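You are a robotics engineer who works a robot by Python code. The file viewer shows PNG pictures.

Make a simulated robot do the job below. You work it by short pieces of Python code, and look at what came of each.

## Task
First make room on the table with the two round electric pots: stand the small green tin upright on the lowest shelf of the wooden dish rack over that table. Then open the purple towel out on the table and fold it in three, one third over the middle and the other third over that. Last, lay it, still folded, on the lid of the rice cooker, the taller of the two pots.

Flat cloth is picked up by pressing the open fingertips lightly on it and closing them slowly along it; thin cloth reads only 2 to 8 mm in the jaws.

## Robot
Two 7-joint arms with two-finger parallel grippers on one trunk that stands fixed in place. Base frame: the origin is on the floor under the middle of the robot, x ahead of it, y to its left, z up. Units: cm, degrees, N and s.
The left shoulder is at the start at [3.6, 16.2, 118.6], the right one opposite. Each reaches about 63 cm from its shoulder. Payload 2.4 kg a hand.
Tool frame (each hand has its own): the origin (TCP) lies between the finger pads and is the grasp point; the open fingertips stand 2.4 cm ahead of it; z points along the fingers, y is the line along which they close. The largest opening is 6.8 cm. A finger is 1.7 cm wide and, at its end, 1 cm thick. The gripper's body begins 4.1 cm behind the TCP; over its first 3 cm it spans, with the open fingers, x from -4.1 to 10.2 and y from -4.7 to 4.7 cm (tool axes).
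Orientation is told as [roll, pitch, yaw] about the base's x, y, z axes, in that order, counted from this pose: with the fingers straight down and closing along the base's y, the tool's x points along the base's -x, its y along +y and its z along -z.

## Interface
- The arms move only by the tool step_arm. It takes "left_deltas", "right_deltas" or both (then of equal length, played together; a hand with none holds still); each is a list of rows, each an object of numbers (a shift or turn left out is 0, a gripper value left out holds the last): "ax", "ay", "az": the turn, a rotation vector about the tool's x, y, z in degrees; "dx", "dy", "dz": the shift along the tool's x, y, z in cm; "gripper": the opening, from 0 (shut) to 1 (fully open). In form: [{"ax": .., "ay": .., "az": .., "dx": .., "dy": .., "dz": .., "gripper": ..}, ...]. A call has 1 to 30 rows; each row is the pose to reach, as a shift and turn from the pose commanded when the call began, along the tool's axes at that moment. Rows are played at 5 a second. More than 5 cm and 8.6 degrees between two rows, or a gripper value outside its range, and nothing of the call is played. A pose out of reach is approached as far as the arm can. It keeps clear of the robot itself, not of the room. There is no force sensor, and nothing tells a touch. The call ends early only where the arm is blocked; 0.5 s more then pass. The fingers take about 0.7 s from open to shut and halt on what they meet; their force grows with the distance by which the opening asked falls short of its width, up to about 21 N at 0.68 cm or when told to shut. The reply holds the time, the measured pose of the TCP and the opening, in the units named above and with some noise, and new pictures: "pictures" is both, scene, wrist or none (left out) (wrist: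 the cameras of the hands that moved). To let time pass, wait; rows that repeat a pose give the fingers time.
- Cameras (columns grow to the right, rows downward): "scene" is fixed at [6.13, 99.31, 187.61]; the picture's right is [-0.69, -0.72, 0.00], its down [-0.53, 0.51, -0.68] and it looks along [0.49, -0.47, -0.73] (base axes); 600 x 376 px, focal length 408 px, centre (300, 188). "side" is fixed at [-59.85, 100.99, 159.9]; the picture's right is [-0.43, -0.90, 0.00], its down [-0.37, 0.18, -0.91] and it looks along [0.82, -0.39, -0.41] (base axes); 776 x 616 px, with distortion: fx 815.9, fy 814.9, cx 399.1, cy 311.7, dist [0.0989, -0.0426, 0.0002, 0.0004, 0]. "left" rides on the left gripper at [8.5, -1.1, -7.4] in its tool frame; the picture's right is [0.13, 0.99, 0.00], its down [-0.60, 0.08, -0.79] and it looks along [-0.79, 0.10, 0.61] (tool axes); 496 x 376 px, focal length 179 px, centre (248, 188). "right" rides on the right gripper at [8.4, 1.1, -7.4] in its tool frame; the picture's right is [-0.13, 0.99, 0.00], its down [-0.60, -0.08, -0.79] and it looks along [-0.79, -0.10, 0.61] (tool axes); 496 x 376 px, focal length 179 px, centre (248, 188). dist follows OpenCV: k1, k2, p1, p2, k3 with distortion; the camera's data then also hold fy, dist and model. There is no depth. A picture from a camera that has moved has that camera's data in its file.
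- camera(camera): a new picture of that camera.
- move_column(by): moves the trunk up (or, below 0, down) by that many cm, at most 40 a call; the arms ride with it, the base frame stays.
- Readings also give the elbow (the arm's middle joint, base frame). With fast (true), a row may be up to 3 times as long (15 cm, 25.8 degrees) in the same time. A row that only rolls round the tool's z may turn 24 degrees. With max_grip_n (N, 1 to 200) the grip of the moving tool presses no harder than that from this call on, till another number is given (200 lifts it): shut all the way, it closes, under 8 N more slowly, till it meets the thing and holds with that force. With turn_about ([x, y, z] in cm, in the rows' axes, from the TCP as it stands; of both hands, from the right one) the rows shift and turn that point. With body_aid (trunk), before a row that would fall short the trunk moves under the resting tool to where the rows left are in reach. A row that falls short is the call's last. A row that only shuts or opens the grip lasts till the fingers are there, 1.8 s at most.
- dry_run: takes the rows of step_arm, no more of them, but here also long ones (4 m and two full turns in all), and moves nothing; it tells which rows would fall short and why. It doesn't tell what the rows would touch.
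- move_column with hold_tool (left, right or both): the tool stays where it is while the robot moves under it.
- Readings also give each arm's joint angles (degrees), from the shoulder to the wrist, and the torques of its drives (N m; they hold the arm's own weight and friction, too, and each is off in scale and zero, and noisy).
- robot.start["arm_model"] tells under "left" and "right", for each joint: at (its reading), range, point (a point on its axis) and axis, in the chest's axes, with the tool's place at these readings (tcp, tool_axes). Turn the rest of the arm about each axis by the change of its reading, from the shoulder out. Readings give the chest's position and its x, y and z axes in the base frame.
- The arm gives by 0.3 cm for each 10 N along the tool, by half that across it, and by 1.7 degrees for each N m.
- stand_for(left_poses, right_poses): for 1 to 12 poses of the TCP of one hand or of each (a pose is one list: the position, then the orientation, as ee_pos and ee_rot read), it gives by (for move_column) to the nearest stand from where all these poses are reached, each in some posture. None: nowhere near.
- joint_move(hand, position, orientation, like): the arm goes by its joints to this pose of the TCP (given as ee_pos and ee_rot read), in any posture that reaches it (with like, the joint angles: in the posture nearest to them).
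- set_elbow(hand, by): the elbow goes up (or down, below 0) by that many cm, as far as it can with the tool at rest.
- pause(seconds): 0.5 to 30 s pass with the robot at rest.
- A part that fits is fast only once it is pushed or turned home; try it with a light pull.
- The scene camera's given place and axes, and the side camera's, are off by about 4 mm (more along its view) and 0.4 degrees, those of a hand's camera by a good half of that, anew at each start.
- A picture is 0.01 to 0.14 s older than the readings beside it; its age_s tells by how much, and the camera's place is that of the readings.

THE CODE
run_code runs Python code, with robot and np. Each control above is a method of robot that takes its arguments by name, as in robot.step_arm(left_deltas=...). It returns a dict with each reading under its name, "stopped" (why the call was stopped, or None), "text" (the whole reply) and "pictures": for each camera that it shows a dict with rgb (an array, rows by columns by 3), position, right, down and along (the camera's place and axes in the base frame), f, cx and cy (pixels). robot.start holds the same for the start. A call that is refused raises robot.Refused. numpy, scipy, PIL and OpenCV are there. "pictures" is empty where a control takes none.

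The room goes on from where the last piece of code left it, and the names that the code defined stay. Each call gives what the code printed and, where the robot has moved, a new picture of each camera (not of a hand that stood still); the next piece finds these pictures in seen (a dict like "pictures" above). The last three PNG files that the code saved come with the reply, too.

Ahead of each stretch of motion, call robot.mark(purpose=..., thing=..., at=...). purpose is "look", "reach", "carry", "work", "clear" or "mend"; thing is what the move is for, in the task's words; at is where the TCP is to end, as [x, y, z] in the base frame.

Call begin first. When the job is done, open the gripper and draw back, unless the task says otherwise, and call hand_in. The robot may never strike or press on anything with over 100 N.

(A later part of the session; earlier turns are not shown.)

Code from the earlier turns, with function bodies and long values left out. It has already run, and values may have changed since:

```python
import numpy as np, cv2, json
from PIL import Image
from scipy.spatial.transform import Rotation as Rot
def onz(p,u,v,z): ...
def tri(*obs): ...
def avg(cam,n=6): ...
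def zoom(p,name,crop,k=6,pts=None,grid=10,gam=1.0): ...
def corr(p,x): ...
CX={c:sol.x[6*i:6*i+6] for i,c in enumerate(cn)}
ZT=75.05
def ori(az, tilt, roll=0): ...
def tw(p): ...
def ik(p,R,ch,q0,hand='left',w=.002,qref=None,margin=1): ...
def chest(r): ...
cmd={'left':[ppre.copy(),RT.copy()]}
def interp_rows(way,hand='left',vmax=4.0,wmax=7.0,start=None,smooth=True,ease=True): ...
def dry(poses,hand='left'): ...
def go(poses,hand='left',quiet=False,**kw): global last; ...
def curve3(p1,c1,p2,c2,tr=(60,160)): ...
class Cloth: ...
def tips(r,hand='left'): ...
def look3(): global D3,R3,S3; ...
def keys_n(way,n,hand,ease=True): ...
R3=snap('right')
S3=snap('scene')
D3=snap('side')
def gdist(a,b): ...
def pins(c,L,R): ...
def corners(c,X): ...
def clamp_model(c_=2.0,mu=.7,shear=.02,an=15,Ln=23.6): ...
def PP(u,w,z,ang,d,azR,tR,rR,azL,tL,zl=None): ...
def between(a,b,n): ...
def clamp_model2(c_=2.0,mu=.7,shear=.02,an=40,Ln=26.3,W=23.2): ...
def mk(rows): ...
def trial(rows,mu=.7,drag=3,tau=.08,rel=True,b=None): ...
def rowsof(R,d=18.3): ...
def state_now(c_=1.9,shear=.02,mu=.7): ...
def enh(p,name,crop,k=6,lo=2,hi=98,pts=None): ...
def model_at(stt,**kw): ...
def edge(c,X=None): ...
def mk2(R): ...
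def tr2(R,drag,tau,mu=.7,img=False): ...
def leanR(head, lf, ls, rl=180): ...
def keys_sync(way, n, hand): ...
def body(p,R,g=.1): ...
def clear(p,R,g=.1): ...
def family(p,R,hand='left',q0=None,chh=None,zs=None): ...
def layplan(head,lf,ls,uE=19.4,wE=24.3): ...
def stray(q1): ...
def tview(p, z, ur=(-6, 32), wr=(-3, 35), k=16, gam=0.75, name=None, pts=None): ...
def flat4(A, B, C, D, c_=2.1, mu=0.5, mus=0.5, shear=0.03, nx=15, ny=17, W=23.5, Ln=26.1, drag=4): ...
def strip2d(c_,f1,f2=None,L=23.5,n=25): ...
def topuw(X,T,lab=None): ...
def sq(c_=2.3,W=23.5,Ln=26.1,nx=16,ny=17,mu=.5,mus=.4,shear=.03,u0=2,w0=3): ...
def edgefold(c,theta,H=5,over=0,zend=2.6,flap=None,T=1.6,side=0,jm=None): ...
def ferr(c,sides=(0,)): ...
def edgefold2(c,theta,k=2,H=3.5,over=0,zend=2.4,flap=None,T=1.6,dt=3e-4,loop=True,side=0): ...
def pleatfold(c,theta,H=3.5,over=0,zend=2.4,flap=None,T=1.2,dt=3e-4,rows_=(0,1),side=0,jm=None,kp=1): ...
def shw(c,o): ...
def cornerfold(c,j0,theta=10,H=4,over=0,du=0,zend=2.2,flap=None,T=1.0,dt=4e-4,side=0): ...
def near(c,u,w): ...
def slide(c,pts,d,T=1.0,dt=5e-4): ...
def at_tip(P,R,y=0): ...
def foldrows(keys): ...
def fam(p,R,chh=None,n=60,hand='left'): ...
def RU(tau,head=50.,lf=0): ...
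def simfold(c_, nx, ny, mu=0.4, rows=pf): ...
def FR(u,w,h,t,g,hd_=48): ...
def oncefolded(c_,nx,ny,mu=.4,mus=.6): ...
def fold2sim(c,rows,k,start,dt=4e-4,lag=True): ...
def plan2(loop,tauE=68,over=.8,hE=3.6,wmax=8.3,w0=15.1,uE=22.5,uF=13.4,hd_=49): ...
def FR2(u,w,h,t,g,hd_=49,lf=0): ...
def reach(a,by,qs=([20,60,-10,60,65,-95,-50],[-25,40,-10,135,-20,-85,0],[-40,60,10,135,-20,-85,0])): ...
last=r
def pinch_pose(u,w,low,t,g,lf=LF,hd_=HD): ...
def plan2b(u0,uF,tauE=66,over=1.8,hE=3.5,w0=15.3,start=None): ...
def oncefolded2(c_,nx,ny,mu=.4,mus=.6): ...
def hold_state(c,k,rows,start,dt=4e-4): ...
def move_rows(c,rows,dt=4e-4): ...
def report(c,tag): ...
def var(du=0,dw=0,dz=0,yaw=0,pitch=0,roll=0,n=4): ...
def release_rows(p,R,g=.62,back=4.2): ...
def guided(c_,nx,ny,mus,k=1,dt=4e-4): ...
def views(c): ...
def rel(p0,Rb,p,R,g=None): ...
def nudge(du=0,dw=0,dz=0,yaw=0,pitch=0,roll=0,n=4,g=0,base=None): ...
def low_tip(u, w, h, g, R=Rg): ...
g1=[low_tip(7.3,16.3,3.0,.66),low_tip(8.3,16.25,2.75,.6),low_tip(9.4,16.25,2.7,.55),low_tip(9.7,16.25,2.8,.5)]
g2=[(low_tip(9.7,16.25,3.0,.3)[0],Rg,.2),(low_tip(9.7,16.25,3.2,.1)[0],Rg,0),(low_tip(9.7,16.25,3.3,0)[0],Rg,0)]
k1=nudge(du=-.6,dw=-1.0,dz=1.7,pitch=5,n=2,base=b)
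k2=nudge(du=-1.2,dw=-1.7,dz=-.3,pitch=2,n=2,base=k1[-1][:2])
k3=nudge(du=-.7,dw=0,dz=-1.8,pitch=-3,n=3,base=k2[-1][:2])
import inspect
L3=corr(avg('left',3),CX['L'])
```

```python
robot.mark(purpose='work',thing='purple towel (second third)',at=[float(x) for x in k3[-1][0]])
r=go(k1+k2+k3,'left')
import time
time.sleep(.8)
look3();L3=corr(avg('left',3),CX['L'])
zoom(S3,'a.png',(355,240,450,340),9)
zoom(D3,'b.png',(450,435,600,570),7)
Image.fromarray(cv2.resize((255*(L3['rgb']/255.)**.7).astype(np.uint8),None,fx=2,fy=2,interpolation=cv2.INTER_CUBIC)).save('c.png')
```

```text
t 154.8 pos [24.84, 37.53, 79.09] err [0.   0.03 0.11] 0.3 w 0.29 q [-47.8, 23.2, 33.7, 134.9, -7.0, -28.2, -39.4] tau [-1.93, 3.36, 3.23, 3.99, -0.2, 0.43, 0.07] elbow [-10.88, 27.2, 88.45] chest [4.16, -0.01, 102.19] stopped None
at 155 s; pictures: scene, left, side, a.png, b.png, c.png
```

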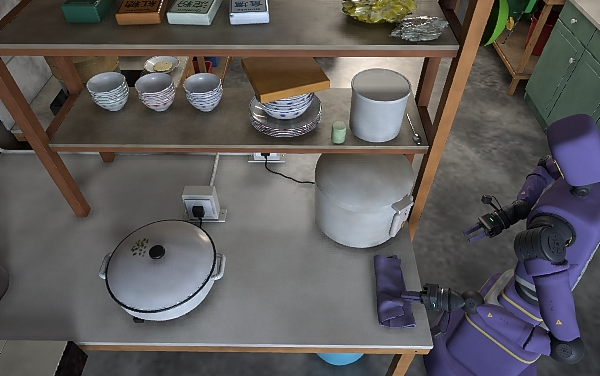

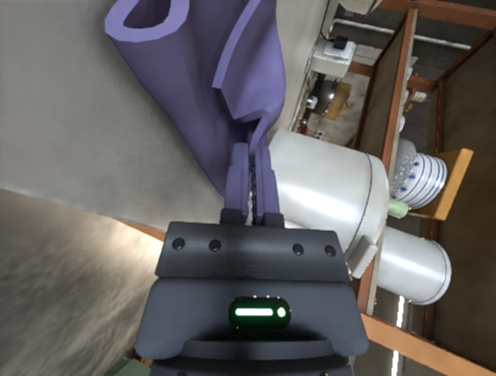

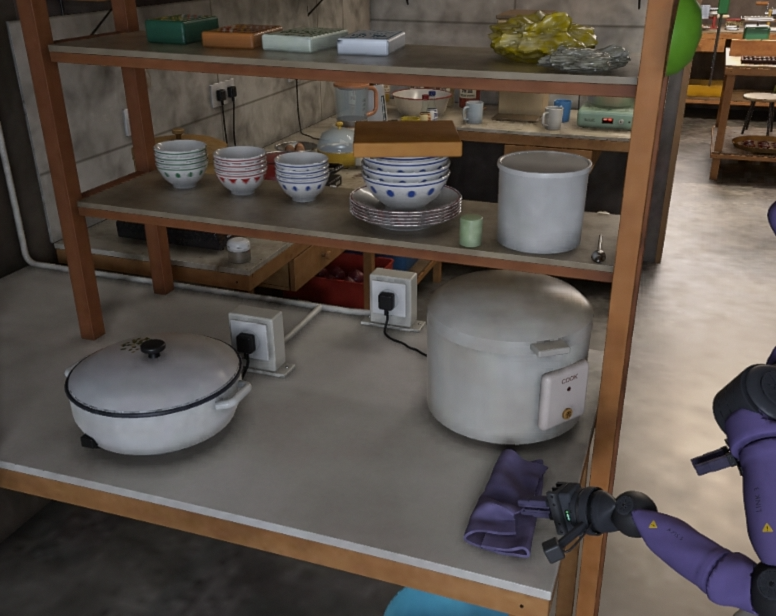

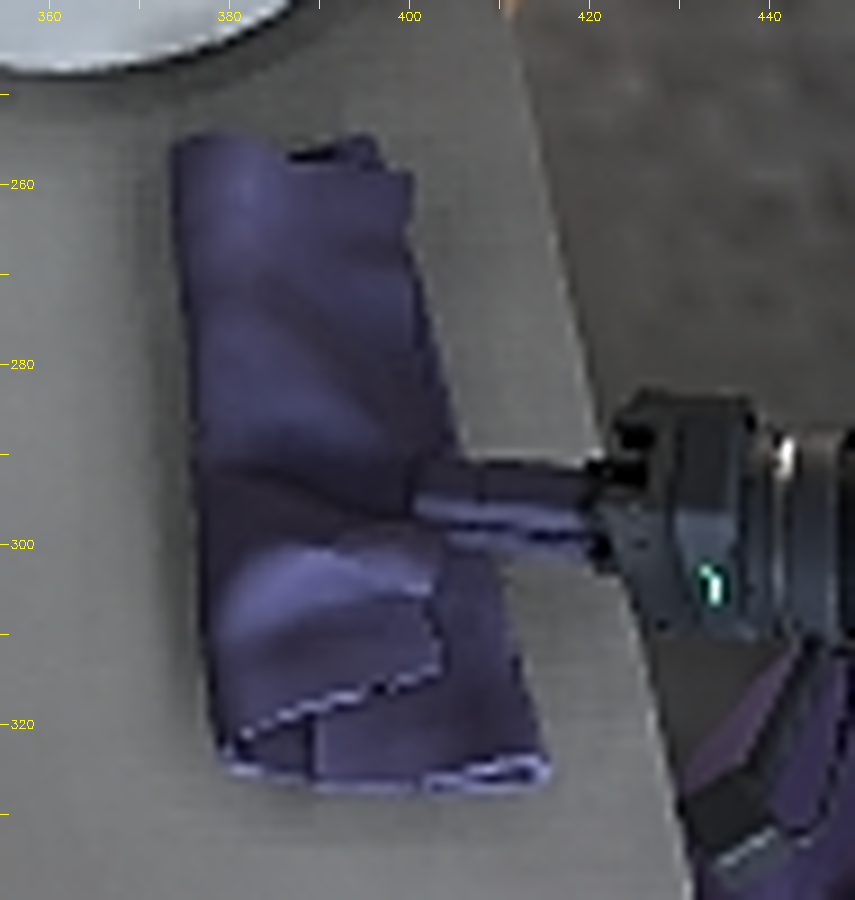

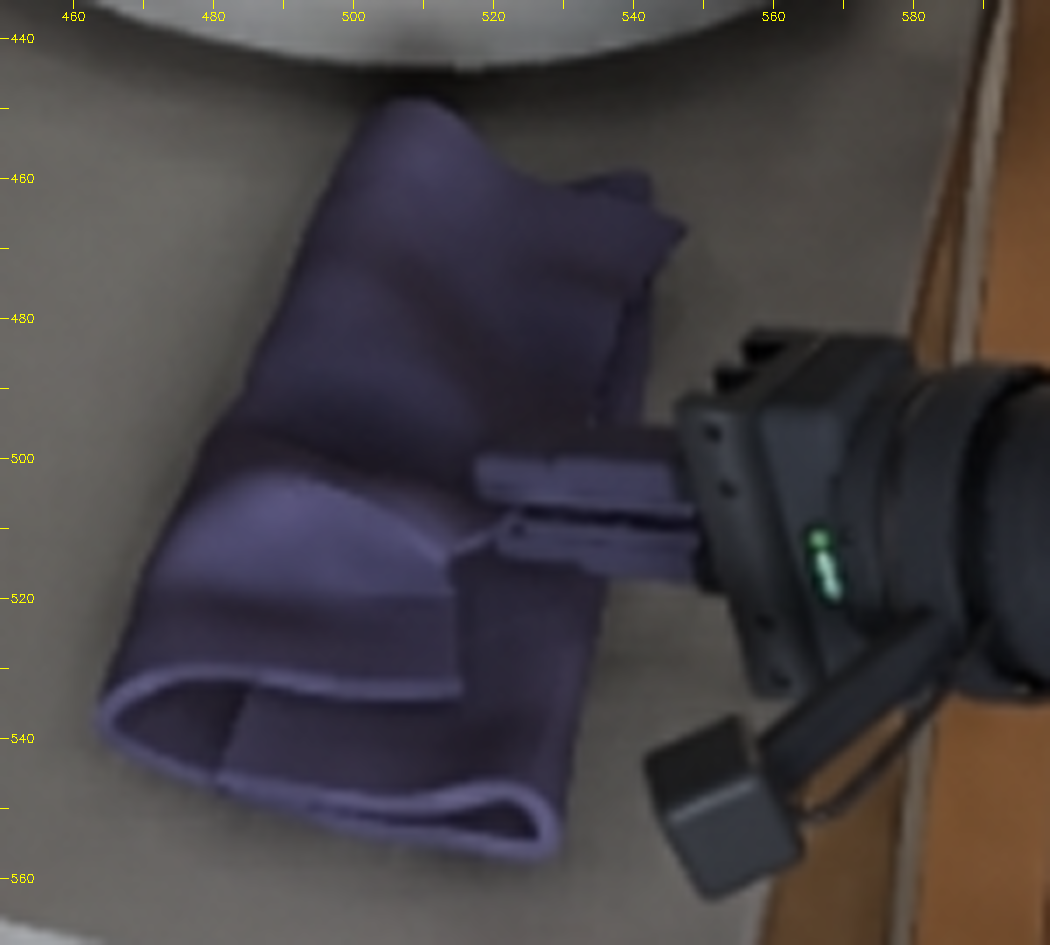

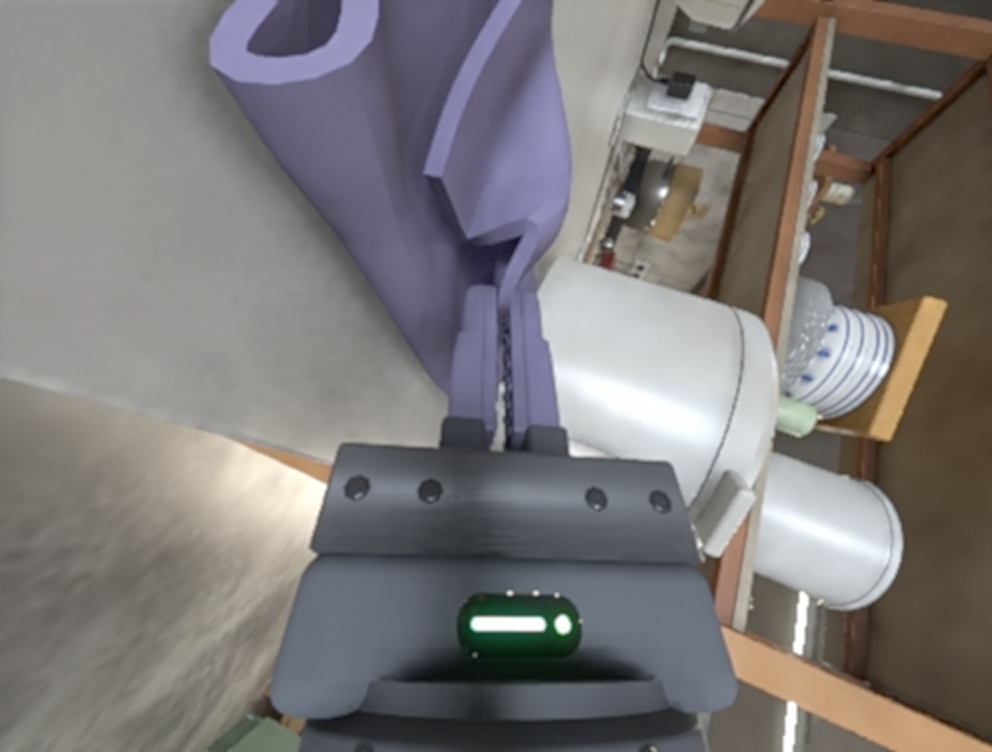

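```python
def T(*a):
    P,res=tri(*a);return np.round(np.r_[tw(P),P[2]-ZT],2),np.round(res,2)
s=lambda X,Y,k=9,c=(355,240):(S3,c[0]+X/k,c[1]+Y/k)
d=lambda X,Y,k=7,c=(450,435):(D3,c[0]+X/k,c[1]+Y/k)
l=lambda X,Y,k=2:(L3,X/k,Y/k)
print('A',T(s(440,668),d(460,690),l(435,175)))
print('k1',T(d(455,592),l(468,240)))
print('k2',T(s(430,590),d(447,555),l(530,222)))
print('k3',T(d(497,532),l(508,295)))
print('B',T(s(412,175),d(687,228)))
print('far fold1',T(s(372,138),d(648,175)))
print('front fold1',T(s(550,772),d(556,840),l(212,45)))
zoom(L3,'c.png',(170,0,320,220),5,gam=.7)
zoom(R3,'a.png',(0,0,496,376),2,gam=.7)
```

```text
A (array([7.01, 8.37, 1.63]), array([0.08, 0.05, 0.04]))
k1 (array([ 7.7 , 11.17,  1.92]), array([0.04, 0.04]))
k2 (array([7.67, 9.79, 3.9 ]), array([0.1 , 0.08, 0.15]))
k3 (array([ 6.84, 11.7 ,  3.53]), array([0.14, 0.14]))
B (array([ 5.29, 26.54,  1.97]), array([0.02, 0.02]))
far fold1 (array([ 6.53, 27.86,  2.33]), array([0.06, 0.06]))
front fold1 (array([4.11, 4.89, 1.23]), array([0.19, 0.04, 0.2 ]))
at 155 s; pictures: c.png, a.png
```

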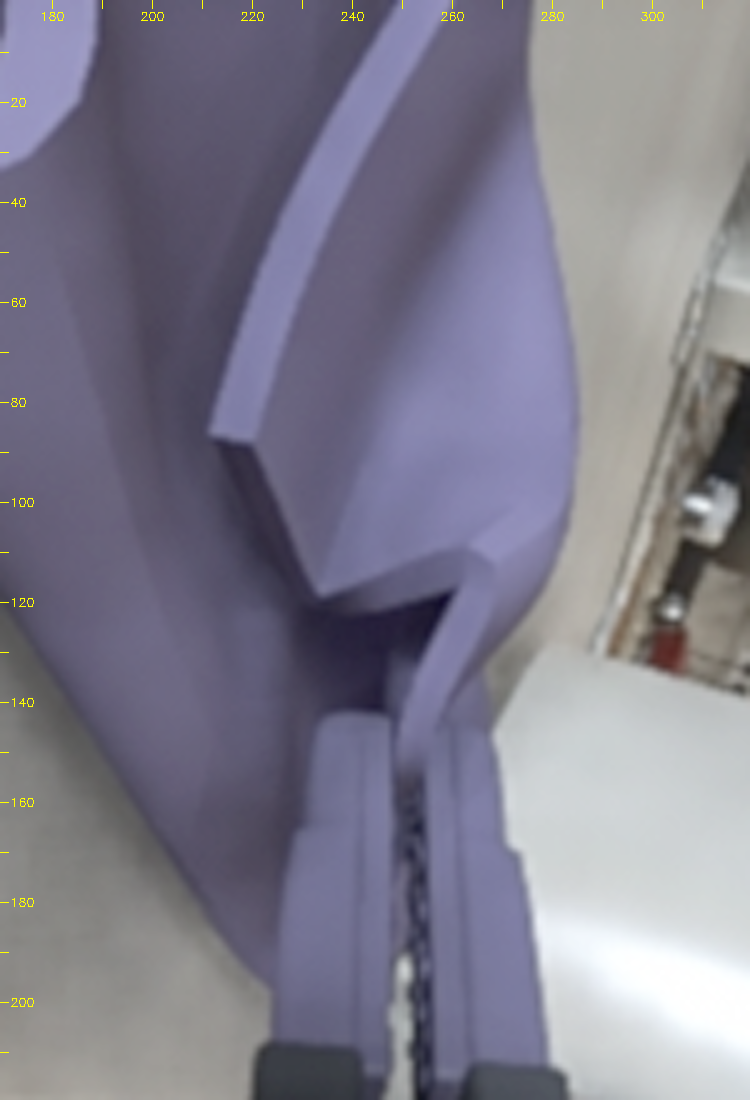

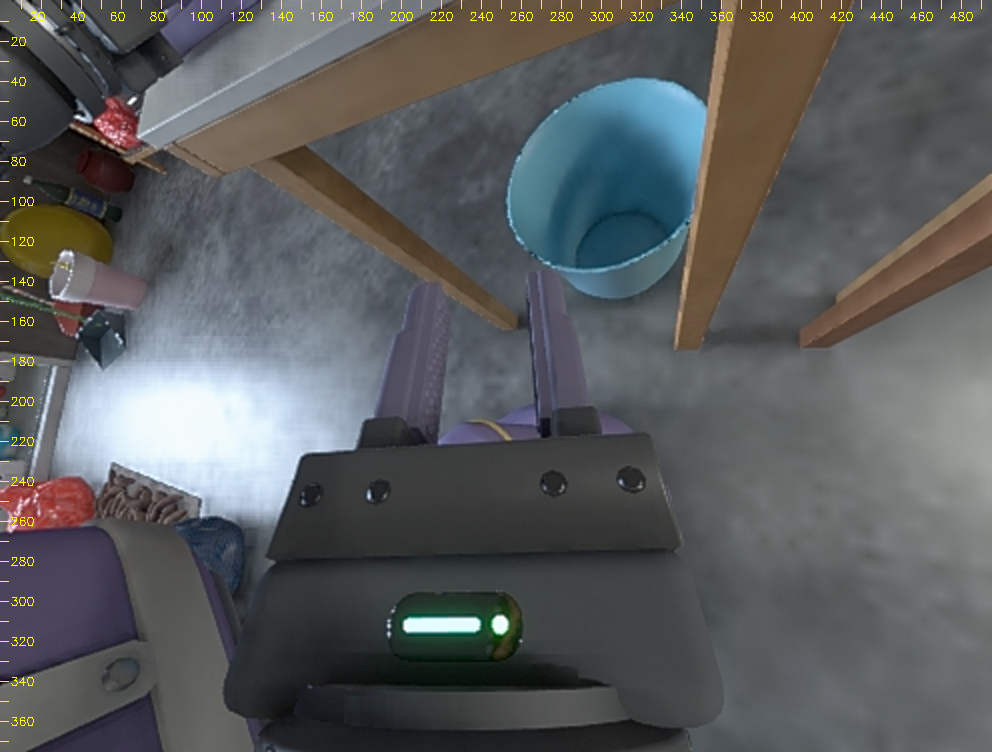

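```python
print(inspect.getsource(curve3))
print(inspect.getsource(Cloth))
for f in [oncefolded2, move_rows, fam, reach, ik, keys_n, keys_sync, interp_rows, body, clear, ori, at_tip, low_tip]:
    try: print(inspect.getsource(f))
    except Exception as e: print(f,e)
S3=corr(avg('scene',6),CX['S']);D3=corr(avg('side',6),CX['D'])
zoom(S3,'a.png',(372,295,422,335),20,gam=.7,grid=5)
zoom(D3,'b.png',(458,495,538,565),13,gam=.6,grid=5)
```

```text
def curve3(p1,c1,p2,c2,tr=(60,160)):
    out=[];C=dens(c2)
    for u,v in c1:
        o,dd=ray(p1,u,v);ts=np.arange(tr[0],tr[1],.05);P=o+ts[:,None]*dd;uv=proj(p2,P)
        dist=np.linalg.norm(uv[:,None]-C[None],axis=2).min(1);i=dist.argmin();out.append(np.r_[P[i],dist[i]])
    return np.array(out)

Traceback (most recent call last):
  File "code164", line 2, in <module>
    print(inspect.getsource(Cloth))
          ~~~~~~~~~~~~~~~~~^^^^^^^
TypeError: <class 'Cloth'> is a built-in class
at 155 s; pictures: none, as the robot has not moved
```

```python
S3=corr(avg('scene',6),CX['S']);D3=corr(avg('side',6),CX['D'])
zoom(S3,'a.png',(372,295,422,335),20,gam=.7,grid=5)
zoom(D3,'b.png',(458,495,538,565),13,gam=.6,grid=5)
```

```text
at 155 s; pictures: a.png, b.png
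```

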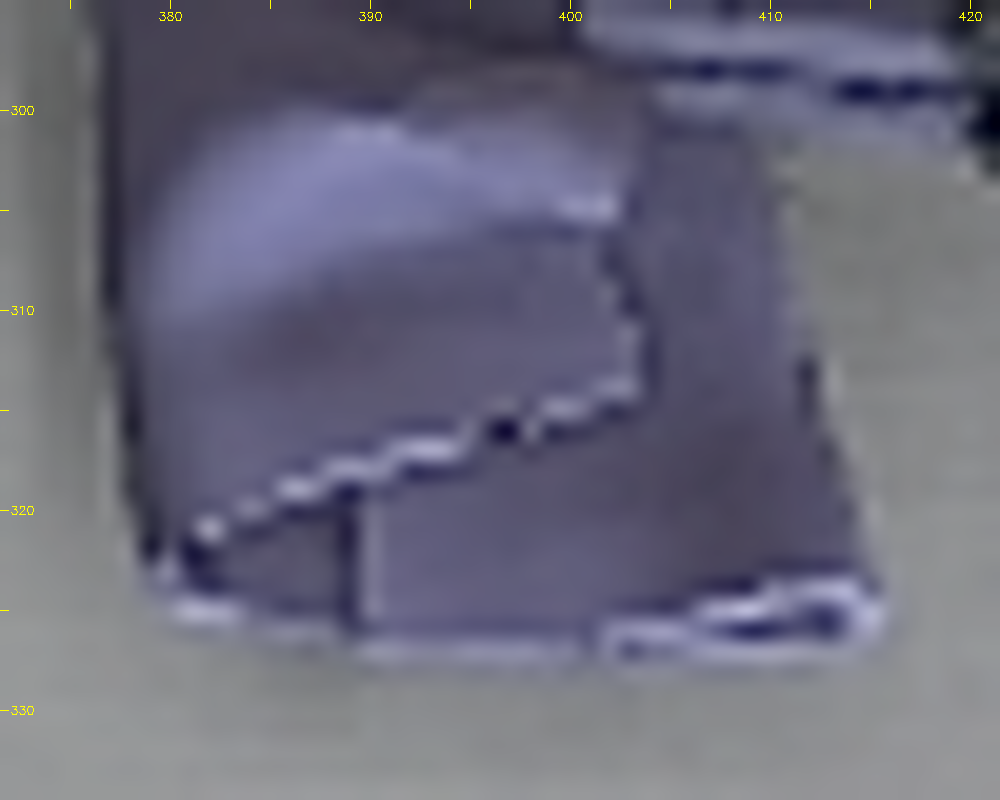

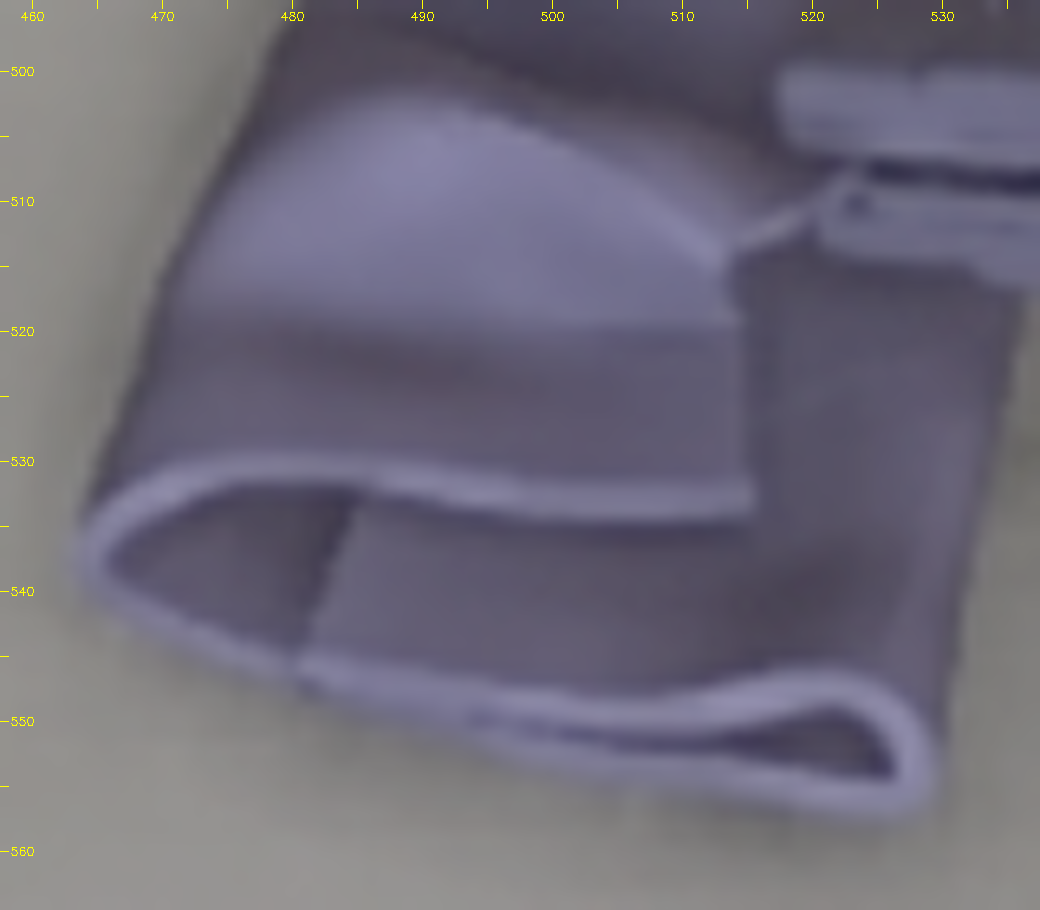

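```python
cs=lambda pts:[(372+x/20,295+y/20) for x,y in pts]
cd=lambda pts:[(458+x/13,495+y/13) for x,y in pts]
cl=lambda pts:[(170+x/5,y/5) for x,y in pts]
top_s=cs([(635,385),(560,408),(435,447),(350,468),(295,488),(210,527),(170,565)])
top_d=cd([(750,497),(680,503),(600,503),(500,490),(400,472),(300,466),(220,470),(150,495),(100,540)])
top_l=cl([(232,435),(255,340),(300,215),(360,100),(415,10)])
def show(C): 
    for c in C: print(np.round(tw(c[:3]),2),round(c[2]-ZT,2),round(c[3],2))
print('side x scene');show(curve3(D3,top_d,S3,top_s,(100,170)))
print('side x left');show(curve3(D3,top_d[:6],L3,top_l,(100,170)))
print('left x scene');show(curve3(L3,top_l,S3,top_s,(3,25)))
low_d=cd([(305,665),(400,685),(500,700),(600,713),(700,712),(780,690),(840,683),(900,715),(918,765),(890,797),(700,777),(500,735)])
low_s=cs([(360,648),(480,648),(600,640),(700,618),(780,597),(840,590),(875,615)])
print('first flap');show(curve3(D3,low_d[:9],S3,low_s,(100,170)))
for q in low_d[9:]+cd([(250,650),(170,610)]): print(np.round(tw(onz(D3,*q,ZT+.17)),2))
```

```text
side x scene
[6.97 8.39] 1.69 0.66
[7.73 8.12] 1.6 0.04
[8.63 7.85] 1.55 0.03
[9.72 7.38] 1.79 0.03
[10.83  6.94] 2.08 0.04
[11.95  6.59] 2.11 0.04
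[12.81  6.2 ] 2.12 0.04
[13.58  5.96] 1.72 0.04
[14.09  5.67] 1.14 0.28
side x left
[6.97 8.39] 1.69 1.64
[7.77 8.35] 1.4 0.04
[8.68 8.15] 1.29 0.09
[9.94 8.48] 0.87 0.15
[11.23  8.87] 0.46 0.11
[12.17  7.61] 1.26 0.59
left x scene
[7.05 8.44] 1.57 0.4
[7.87 8.12] 1.47 0.03
[9.07 7.76] 1.42 0.04
[10.1   7.34] 1.6 0.04
[10.94  7.03] 1.79 0.05
first flap
[11.34  4.61] 0.97 0.04
[10.21  4.62] 1.01 0.03
[9.04 4.63] 1.13 0.05
[7.9  4.72] 1.21 0.04
[6.78 4.89] 1.42 0.05
[5.9  4.96] 1.94 0.05
[5.23 4.94] 2.26 0.02
[4.49 4.69] 2.23 0.02
[4.36 5.5 ] 0.9 0.02
[4.68 5.7 ]
[6.8  5.27]
[9.12 5.16]
[12.21  5.56]
[13.27  5.9 ]
at 155 s; pictures: none, as the robot has not moved
```

```python
p0,Rc=cmd['left']
def yawR(R,a): return Rot.from_euler('z',a,degrees=True).as_matrix()@R
up_=Rc[:,1]*np.sign(Rc[2,1]);lt=p0+2.4*Rc[:,2]-up_*.15
print('lower pad tip',tw(lt),lt[2]-ZT)
e1=[low_tip(7.2,13.5,2.75,.3,Rc),low_tip(7.2,13.4,2.55,.56,Rc),low_tip(7.25,13.3,2.5,.56,yawR(Rc,1)),low_tip(8.0,13.0,2.25,.56,yawR(Rc,4)),low_tip(8.8,12.85,2.08,.56,yawR(Rc,7)),low_tip(9.3,12.8,2.05,.56,yawR(Rc,9))]
e2=[low_tip(9.3,12.8-4.2*f,2.05,.56,yawR(Rc,9+5*f)) for f in (.15,.35,.57,.8,1)]
print(dry(e1+e2,'left'))
q=np.array(last['left_joint angles'],float);ch=chest(last)
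for a in e1+e2:
    q,e,ea=ik(a[0],a[1],ch,q);print(np.round(q),round(e,2),round(ea,1),clear(*a))
```

```text
lower pad tip [ 7.21 13.55] 2.896166659159931
every row is in reach
[-48.  26.  35. 135.  -5. -30. -39.] 0.0 0.0 {'tipz': np.float64(1.81), 'bodyz': np.float64(1.7), 'cook': np.float64(18.0), 'xmax': np.float64(28.2)}
[-48.  27.  36. 136.  -4. -31. -39.] 0.0 0.0 {'tipz': np.float64(1.61), 'bodyz': np.float64(2.3), 'cook': np.float64(17.7), 'xmax': np.float64(28.7)}
[-47.  26.  36. 136.  -4. -32. -39.] 0.0 0.0 {'tipz': np.float64(1.56), 'bodyz': np.float64(2.3), 'cook': np.float64(17.8), 'xmax': np.float64(28.7)}
[-44.  26.  34. 135.  -6. -35. -38.] 0.0 0.0 {'tipz': np.float64(1.31), 'bodyz': np.float64(2.0), 'cook': np.float64(17.9), 'xmax': np.float64(29.0)}
[-40.  26.  33. 134.  -7. -39. -38.] 0.0 0.0 {'tipz': np.float64(1.14), 'bodyz': np.float64(1.9), 'cook': np.float64(18.0), 'xmax': np.float64(29.4)}
[-38.  25.  33. 133.  -8. -41. -38.] 0.0 0.0 {'tipz': np.float64(1.11), 'bodyz': np.float64(1.8), 'cook': np.float64(18.0), 'xmax': np.float64(29.7)}
[-39.  25.  33. 133.  -8. -41. -38.] 0.0 0.0 {'tipz': np.float64(1.11), 'bodyz': np.float64(1.8), 'cook': np.float64(18.6), 'xmax': np.float64(29.3)}
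[-39.  25.  35. 133.  -8. -40. -37.] 0.0 0.0 {'tipz': np.float64(1.11), 'bodyz': np.float64(1.8), 'cook': np.float64(19.4), 'xmax': np.float64(28.7)}
[-40.  24.  36. 132.  -7. -40. -37.] 0.0 0.0 {'tipz': np.float64(1.11), 'bodyz': np.float64(1.8), 'cook': np.float64(20.4), 'xmax': np.float64(28.0)}
[-41.  23.  37. 132.  -7. -39. -37.] 0.0 0.0 {'tipz': np.float64(1.11), 'bodyz': np.float64(1.8), 'cook': np.float64(21.4), 'xmax': np.float64(27.3)}
[-42.  23.  39. 131.  -7. -39. -36.] 0.0 0.0 {'tipz': np.float64(1.11), 'bodyz': np.float64(1.8), 'cook': np.float64(22.2), 'xmax': np.float64(26.7)}
at 155 s; pictures: scene, side
```

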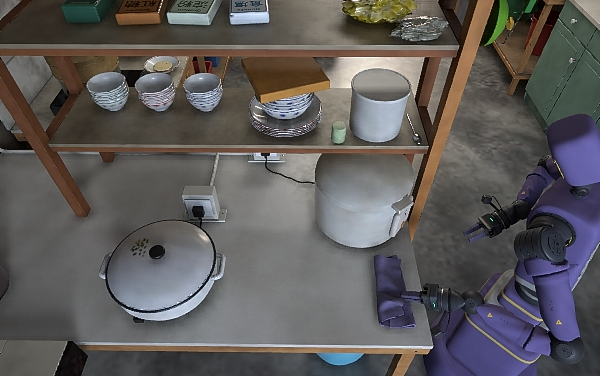

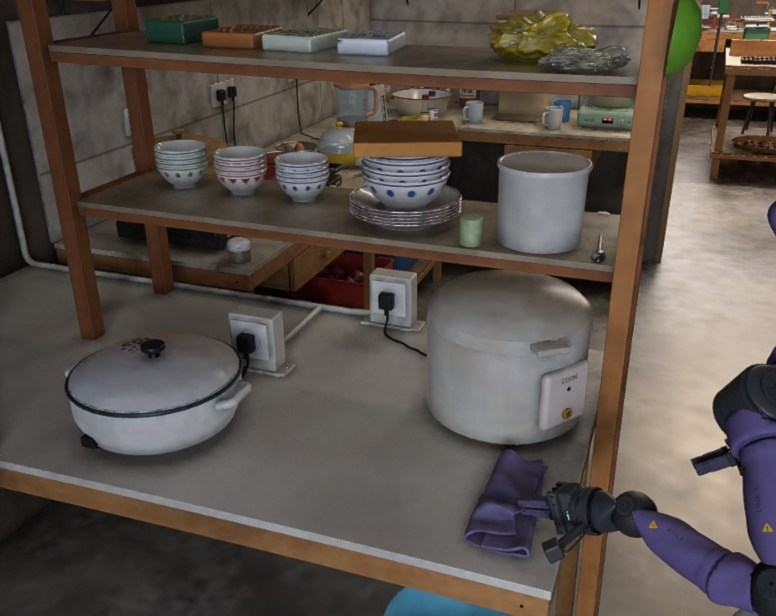

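```python
def shots(cs=(355,240,450,340),cd=(450,435,600,570),cl=(150,0,350,220)):
    global L3
    look3();L3=corr(avg('left',3),CX['L'])
    zoom(S3,'a.png',cs,9,gam=.8);zoom(D3,'b.png',cd,7,gam=.7);zoom(L3,'c.png',cl,4,gam=.7)
robot.mark(purpose='mend',thing='purple towel (ruck in the second third)',at=[float(x) for x in e2[-1][0]])
r=go(e1,'left')
shots()
```

```text
t 156.4 pos [26.5, 39.68, 79.81] err [-0.01  0.12  0.05] 0.4 w 3.79 q [-38.8, 25.0, 33.0, 134.2, -7.8, -41.4, -37.9] tau [-1.28, 4.23, 3.4, 4.33, -0.34, 0.5, 0.01] elbow [-8.25, 27.69, 86.03] chest [4.19, 0.0, 102.19] stopped None
at 156 s; pictures: scene, left, side, a.png, b.png, c.png
```

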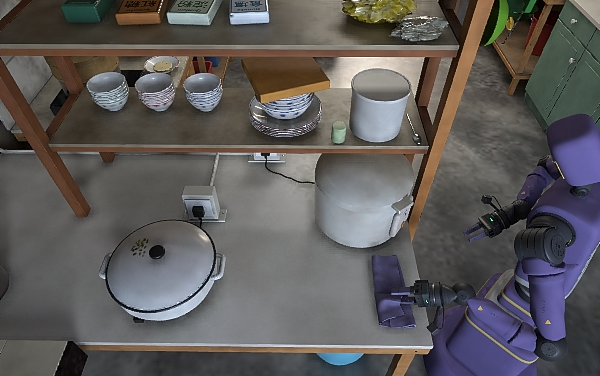

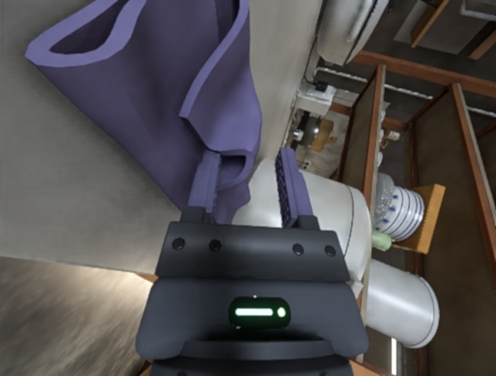

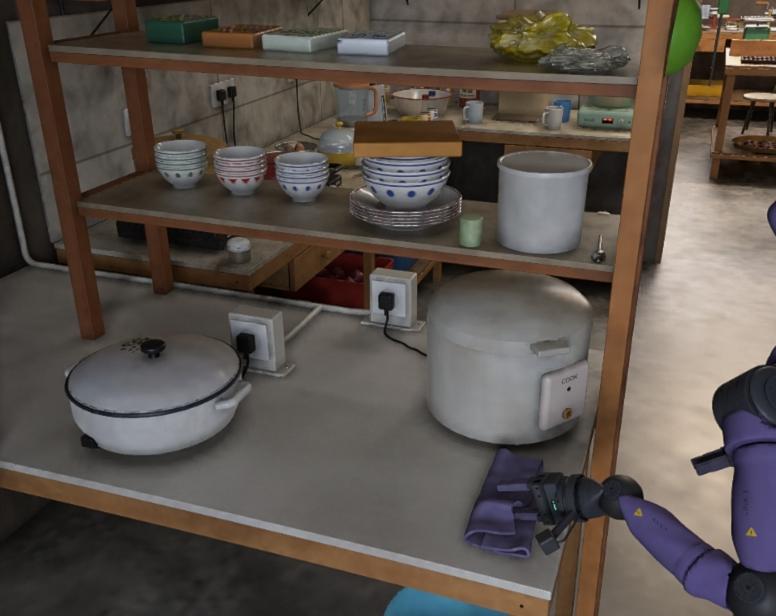

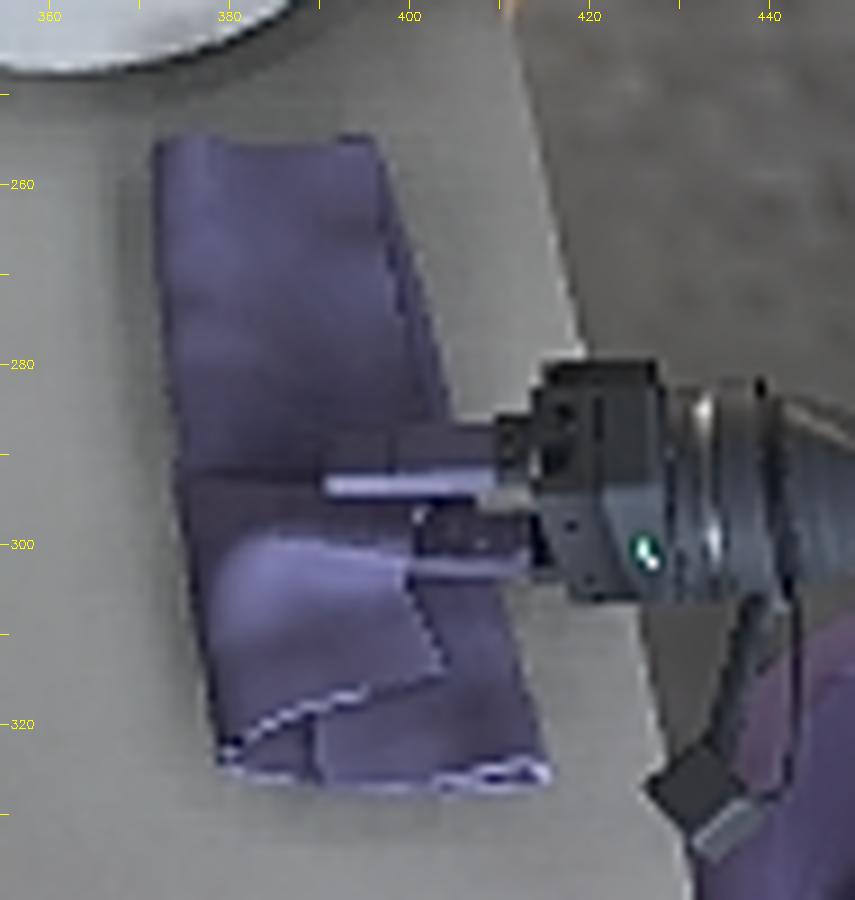

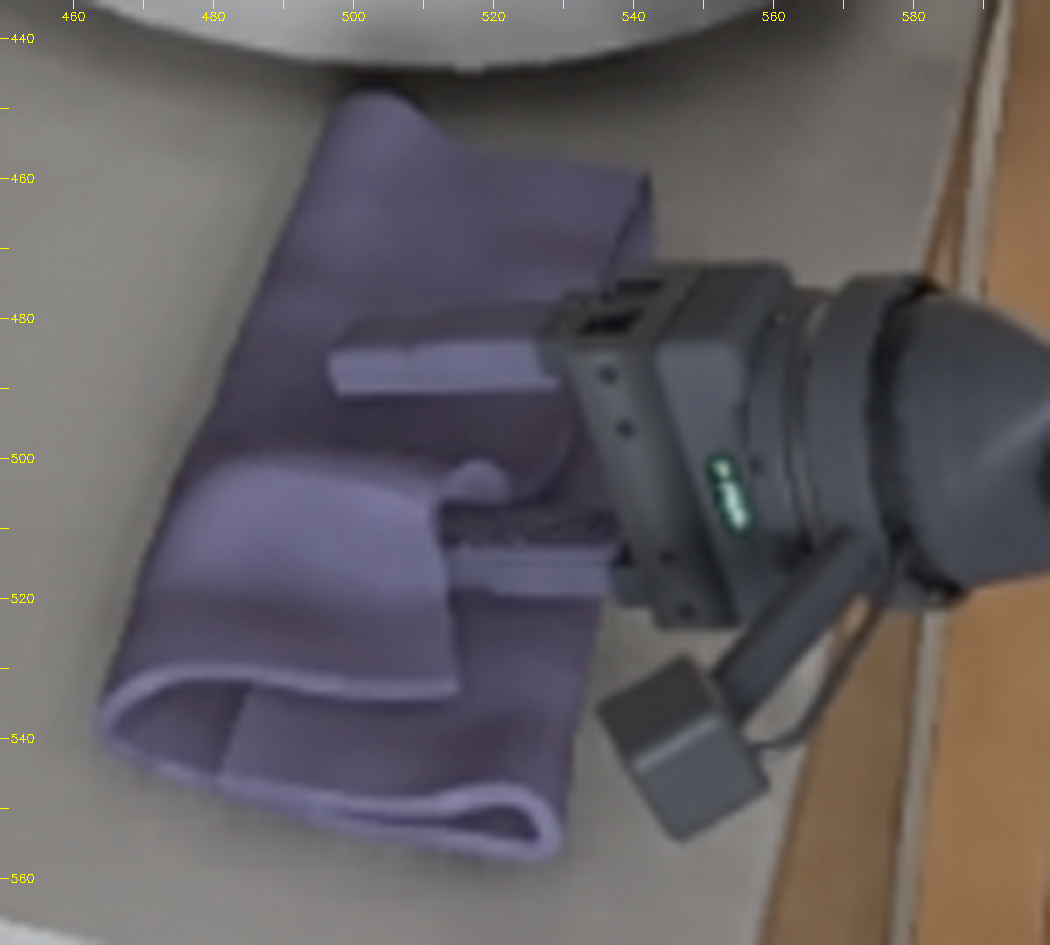

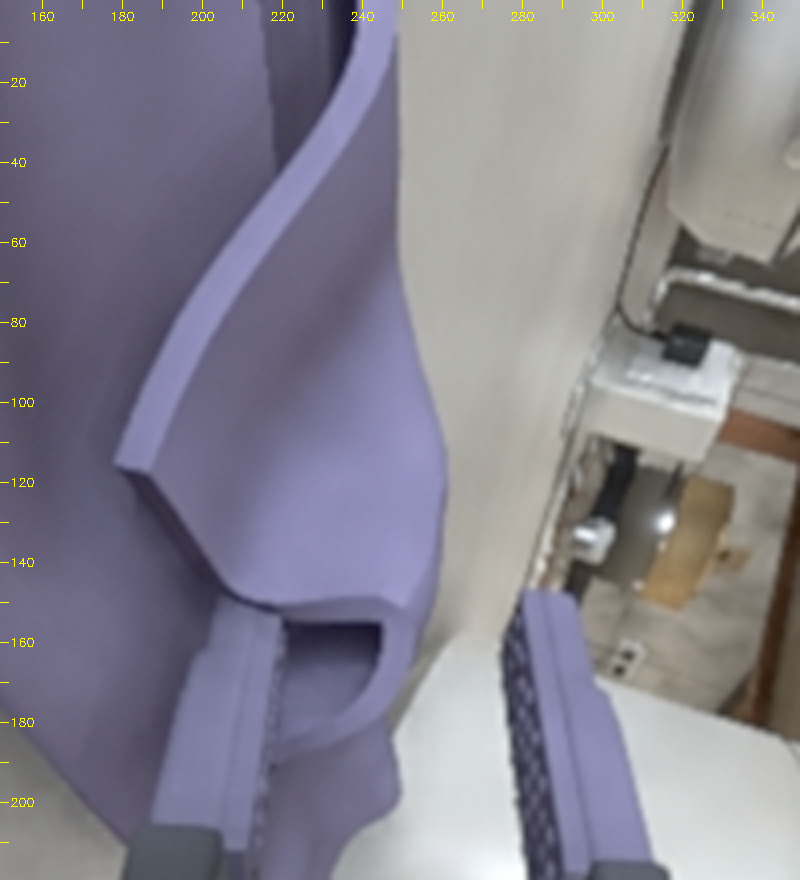

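```python
l=lambda X,Y,k=4,c=(150,0):(L3,c[0]+X/k,c[1]+Y/k)
print('A',T(s(443,668),d(458,688),l(135,467)))
print('k1',T(d(447,570),l(228,598)))
print('k2',T(s(405,575),d(432,505),l(400,612)))
print('B',T(s(372,138),d(648,175)))
tp=tips(last);print(np.c_[np.array([tw(x) for x in tp]),tp[:,2]-ZT].round(2))
zoom(L3,'c.png',(170,105,280,215),9,gam=.7,pts=tp)
zoom(D3,'b.png',(485,485,545,540),16,gam=.6,pts=tp,grid=5)
```

```text
A (array([6.99, 8.29, 1.78]), array([0.06, 0.03, 0.08]))
k1 (array([ 8.06, 11.75,  1.86]), array([0.14, 0.14]))
k2 (array([ 8.22, 10.36,  4.56]), array([0.36, 0.18, 0.22]))
B (array([ 6.53, 27.86,  2.33]), array([0.06, 0.06]))
[[ 9.21 13.55  2.09]
 [ 8.84 13.48  1.16]
 [ 9.51 11.88  2.11]
 [ 9.14 11.8   1.19]
 [10.62 13.85  5.6 ]
 [10.99 13.93  6.52]
 [10.91 12.17  5.62]
 [11.28 12.25  6.55]]
at 156 s; pictures: c.png, b.png
```

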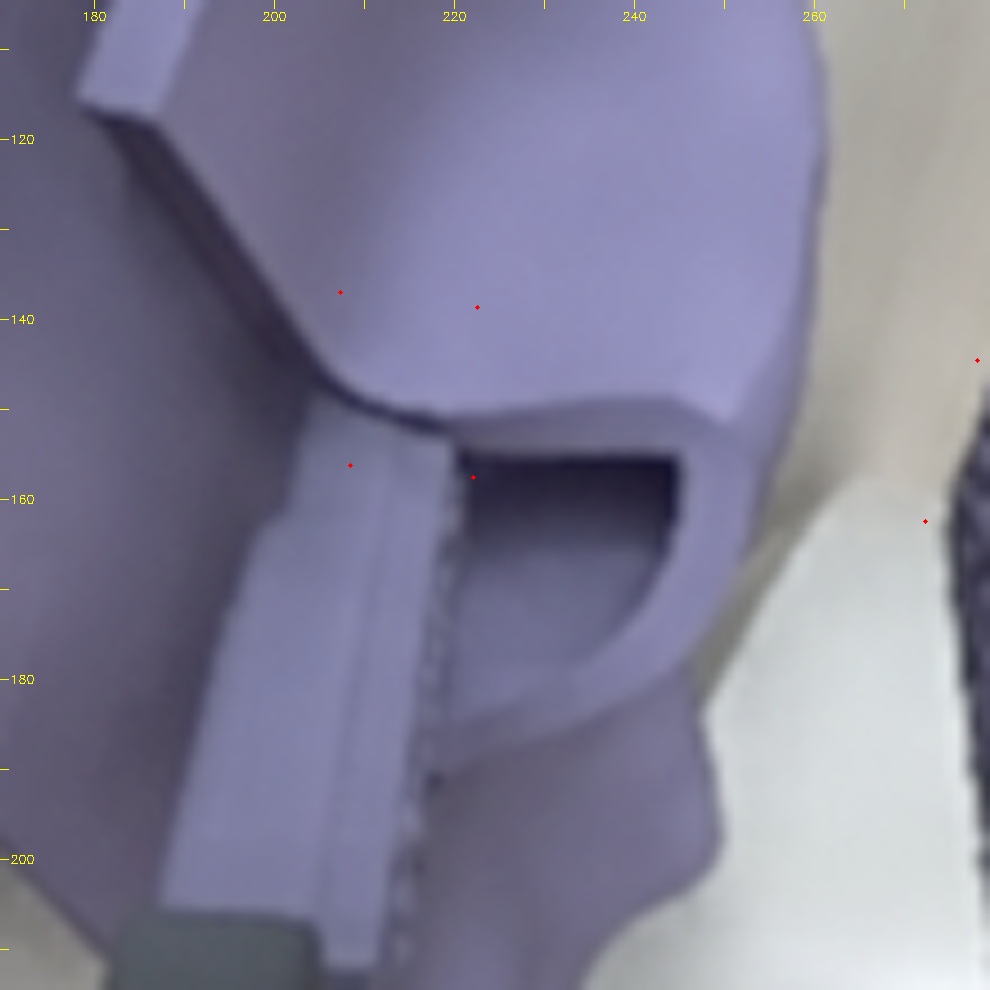

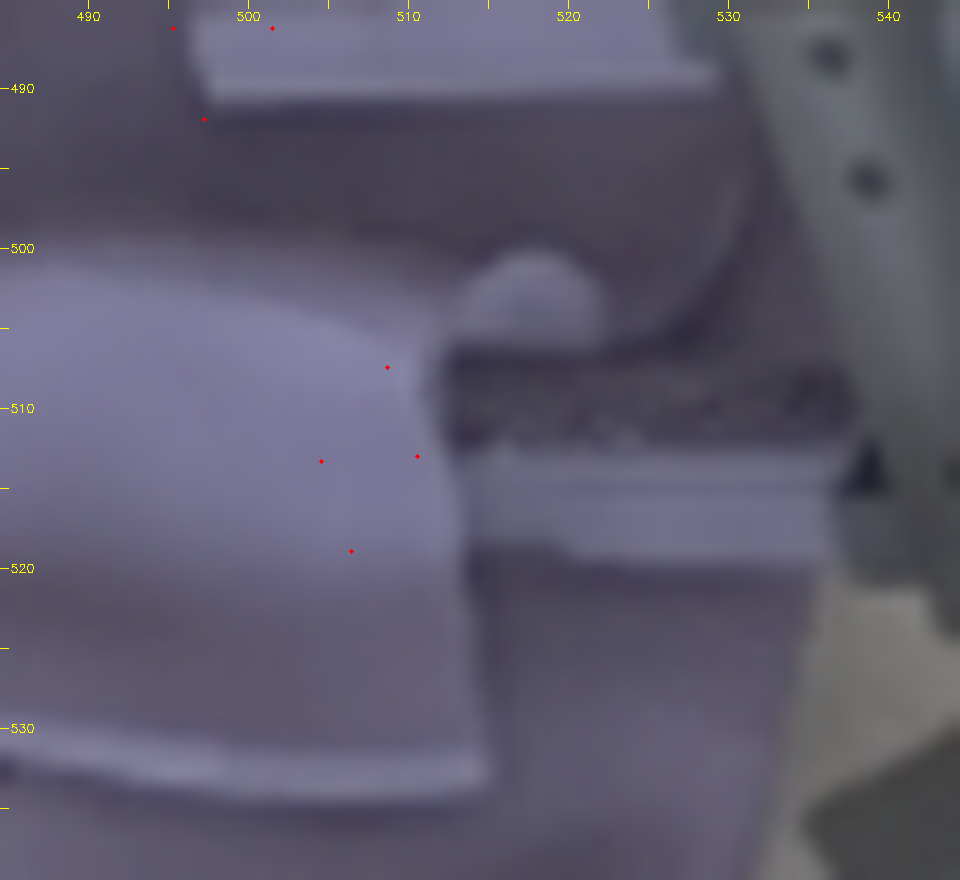

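```python
e2=[low_tip(9.65,12.6,2.02,.56,yawR(Rc,10.5)),low_tip(9.7,11.8,2.02,.56,yawR(Rc,12)),low_tip(9.55,10.8,2.05,.56,yawR(Rc,13.5)),low_tip(9.3,9.8,2.1,.56,yawR(Rc,15)),low_tip(9.05,8.9,2.15,.56,yawR(Rc,16))]
robot.mark(purpose='mend',thing='purple towel (ruck in the second third)',at=[float(x) for x in e2[-1][0]])
r=go(e2,'left')
shots()
```

```text
t 157.9 pos [23.73, 42.04, 79.85] err [ 0.03  0.04 -0.01] 0.3 w 3.79 q [-41.1, 21.1, 37.7, 134.0, -8.6, -42.0, -36.5] tau [-1.02, 4.21, 3.05, 3.63, -0.39, 0.42, 0.02] elbow [-9.32, 26.36, 86.22] chest [4.16, -0.01, 102.19] stopped None
at 158 s; pictures: scene, left, side, a.png, b.png, c.png
```

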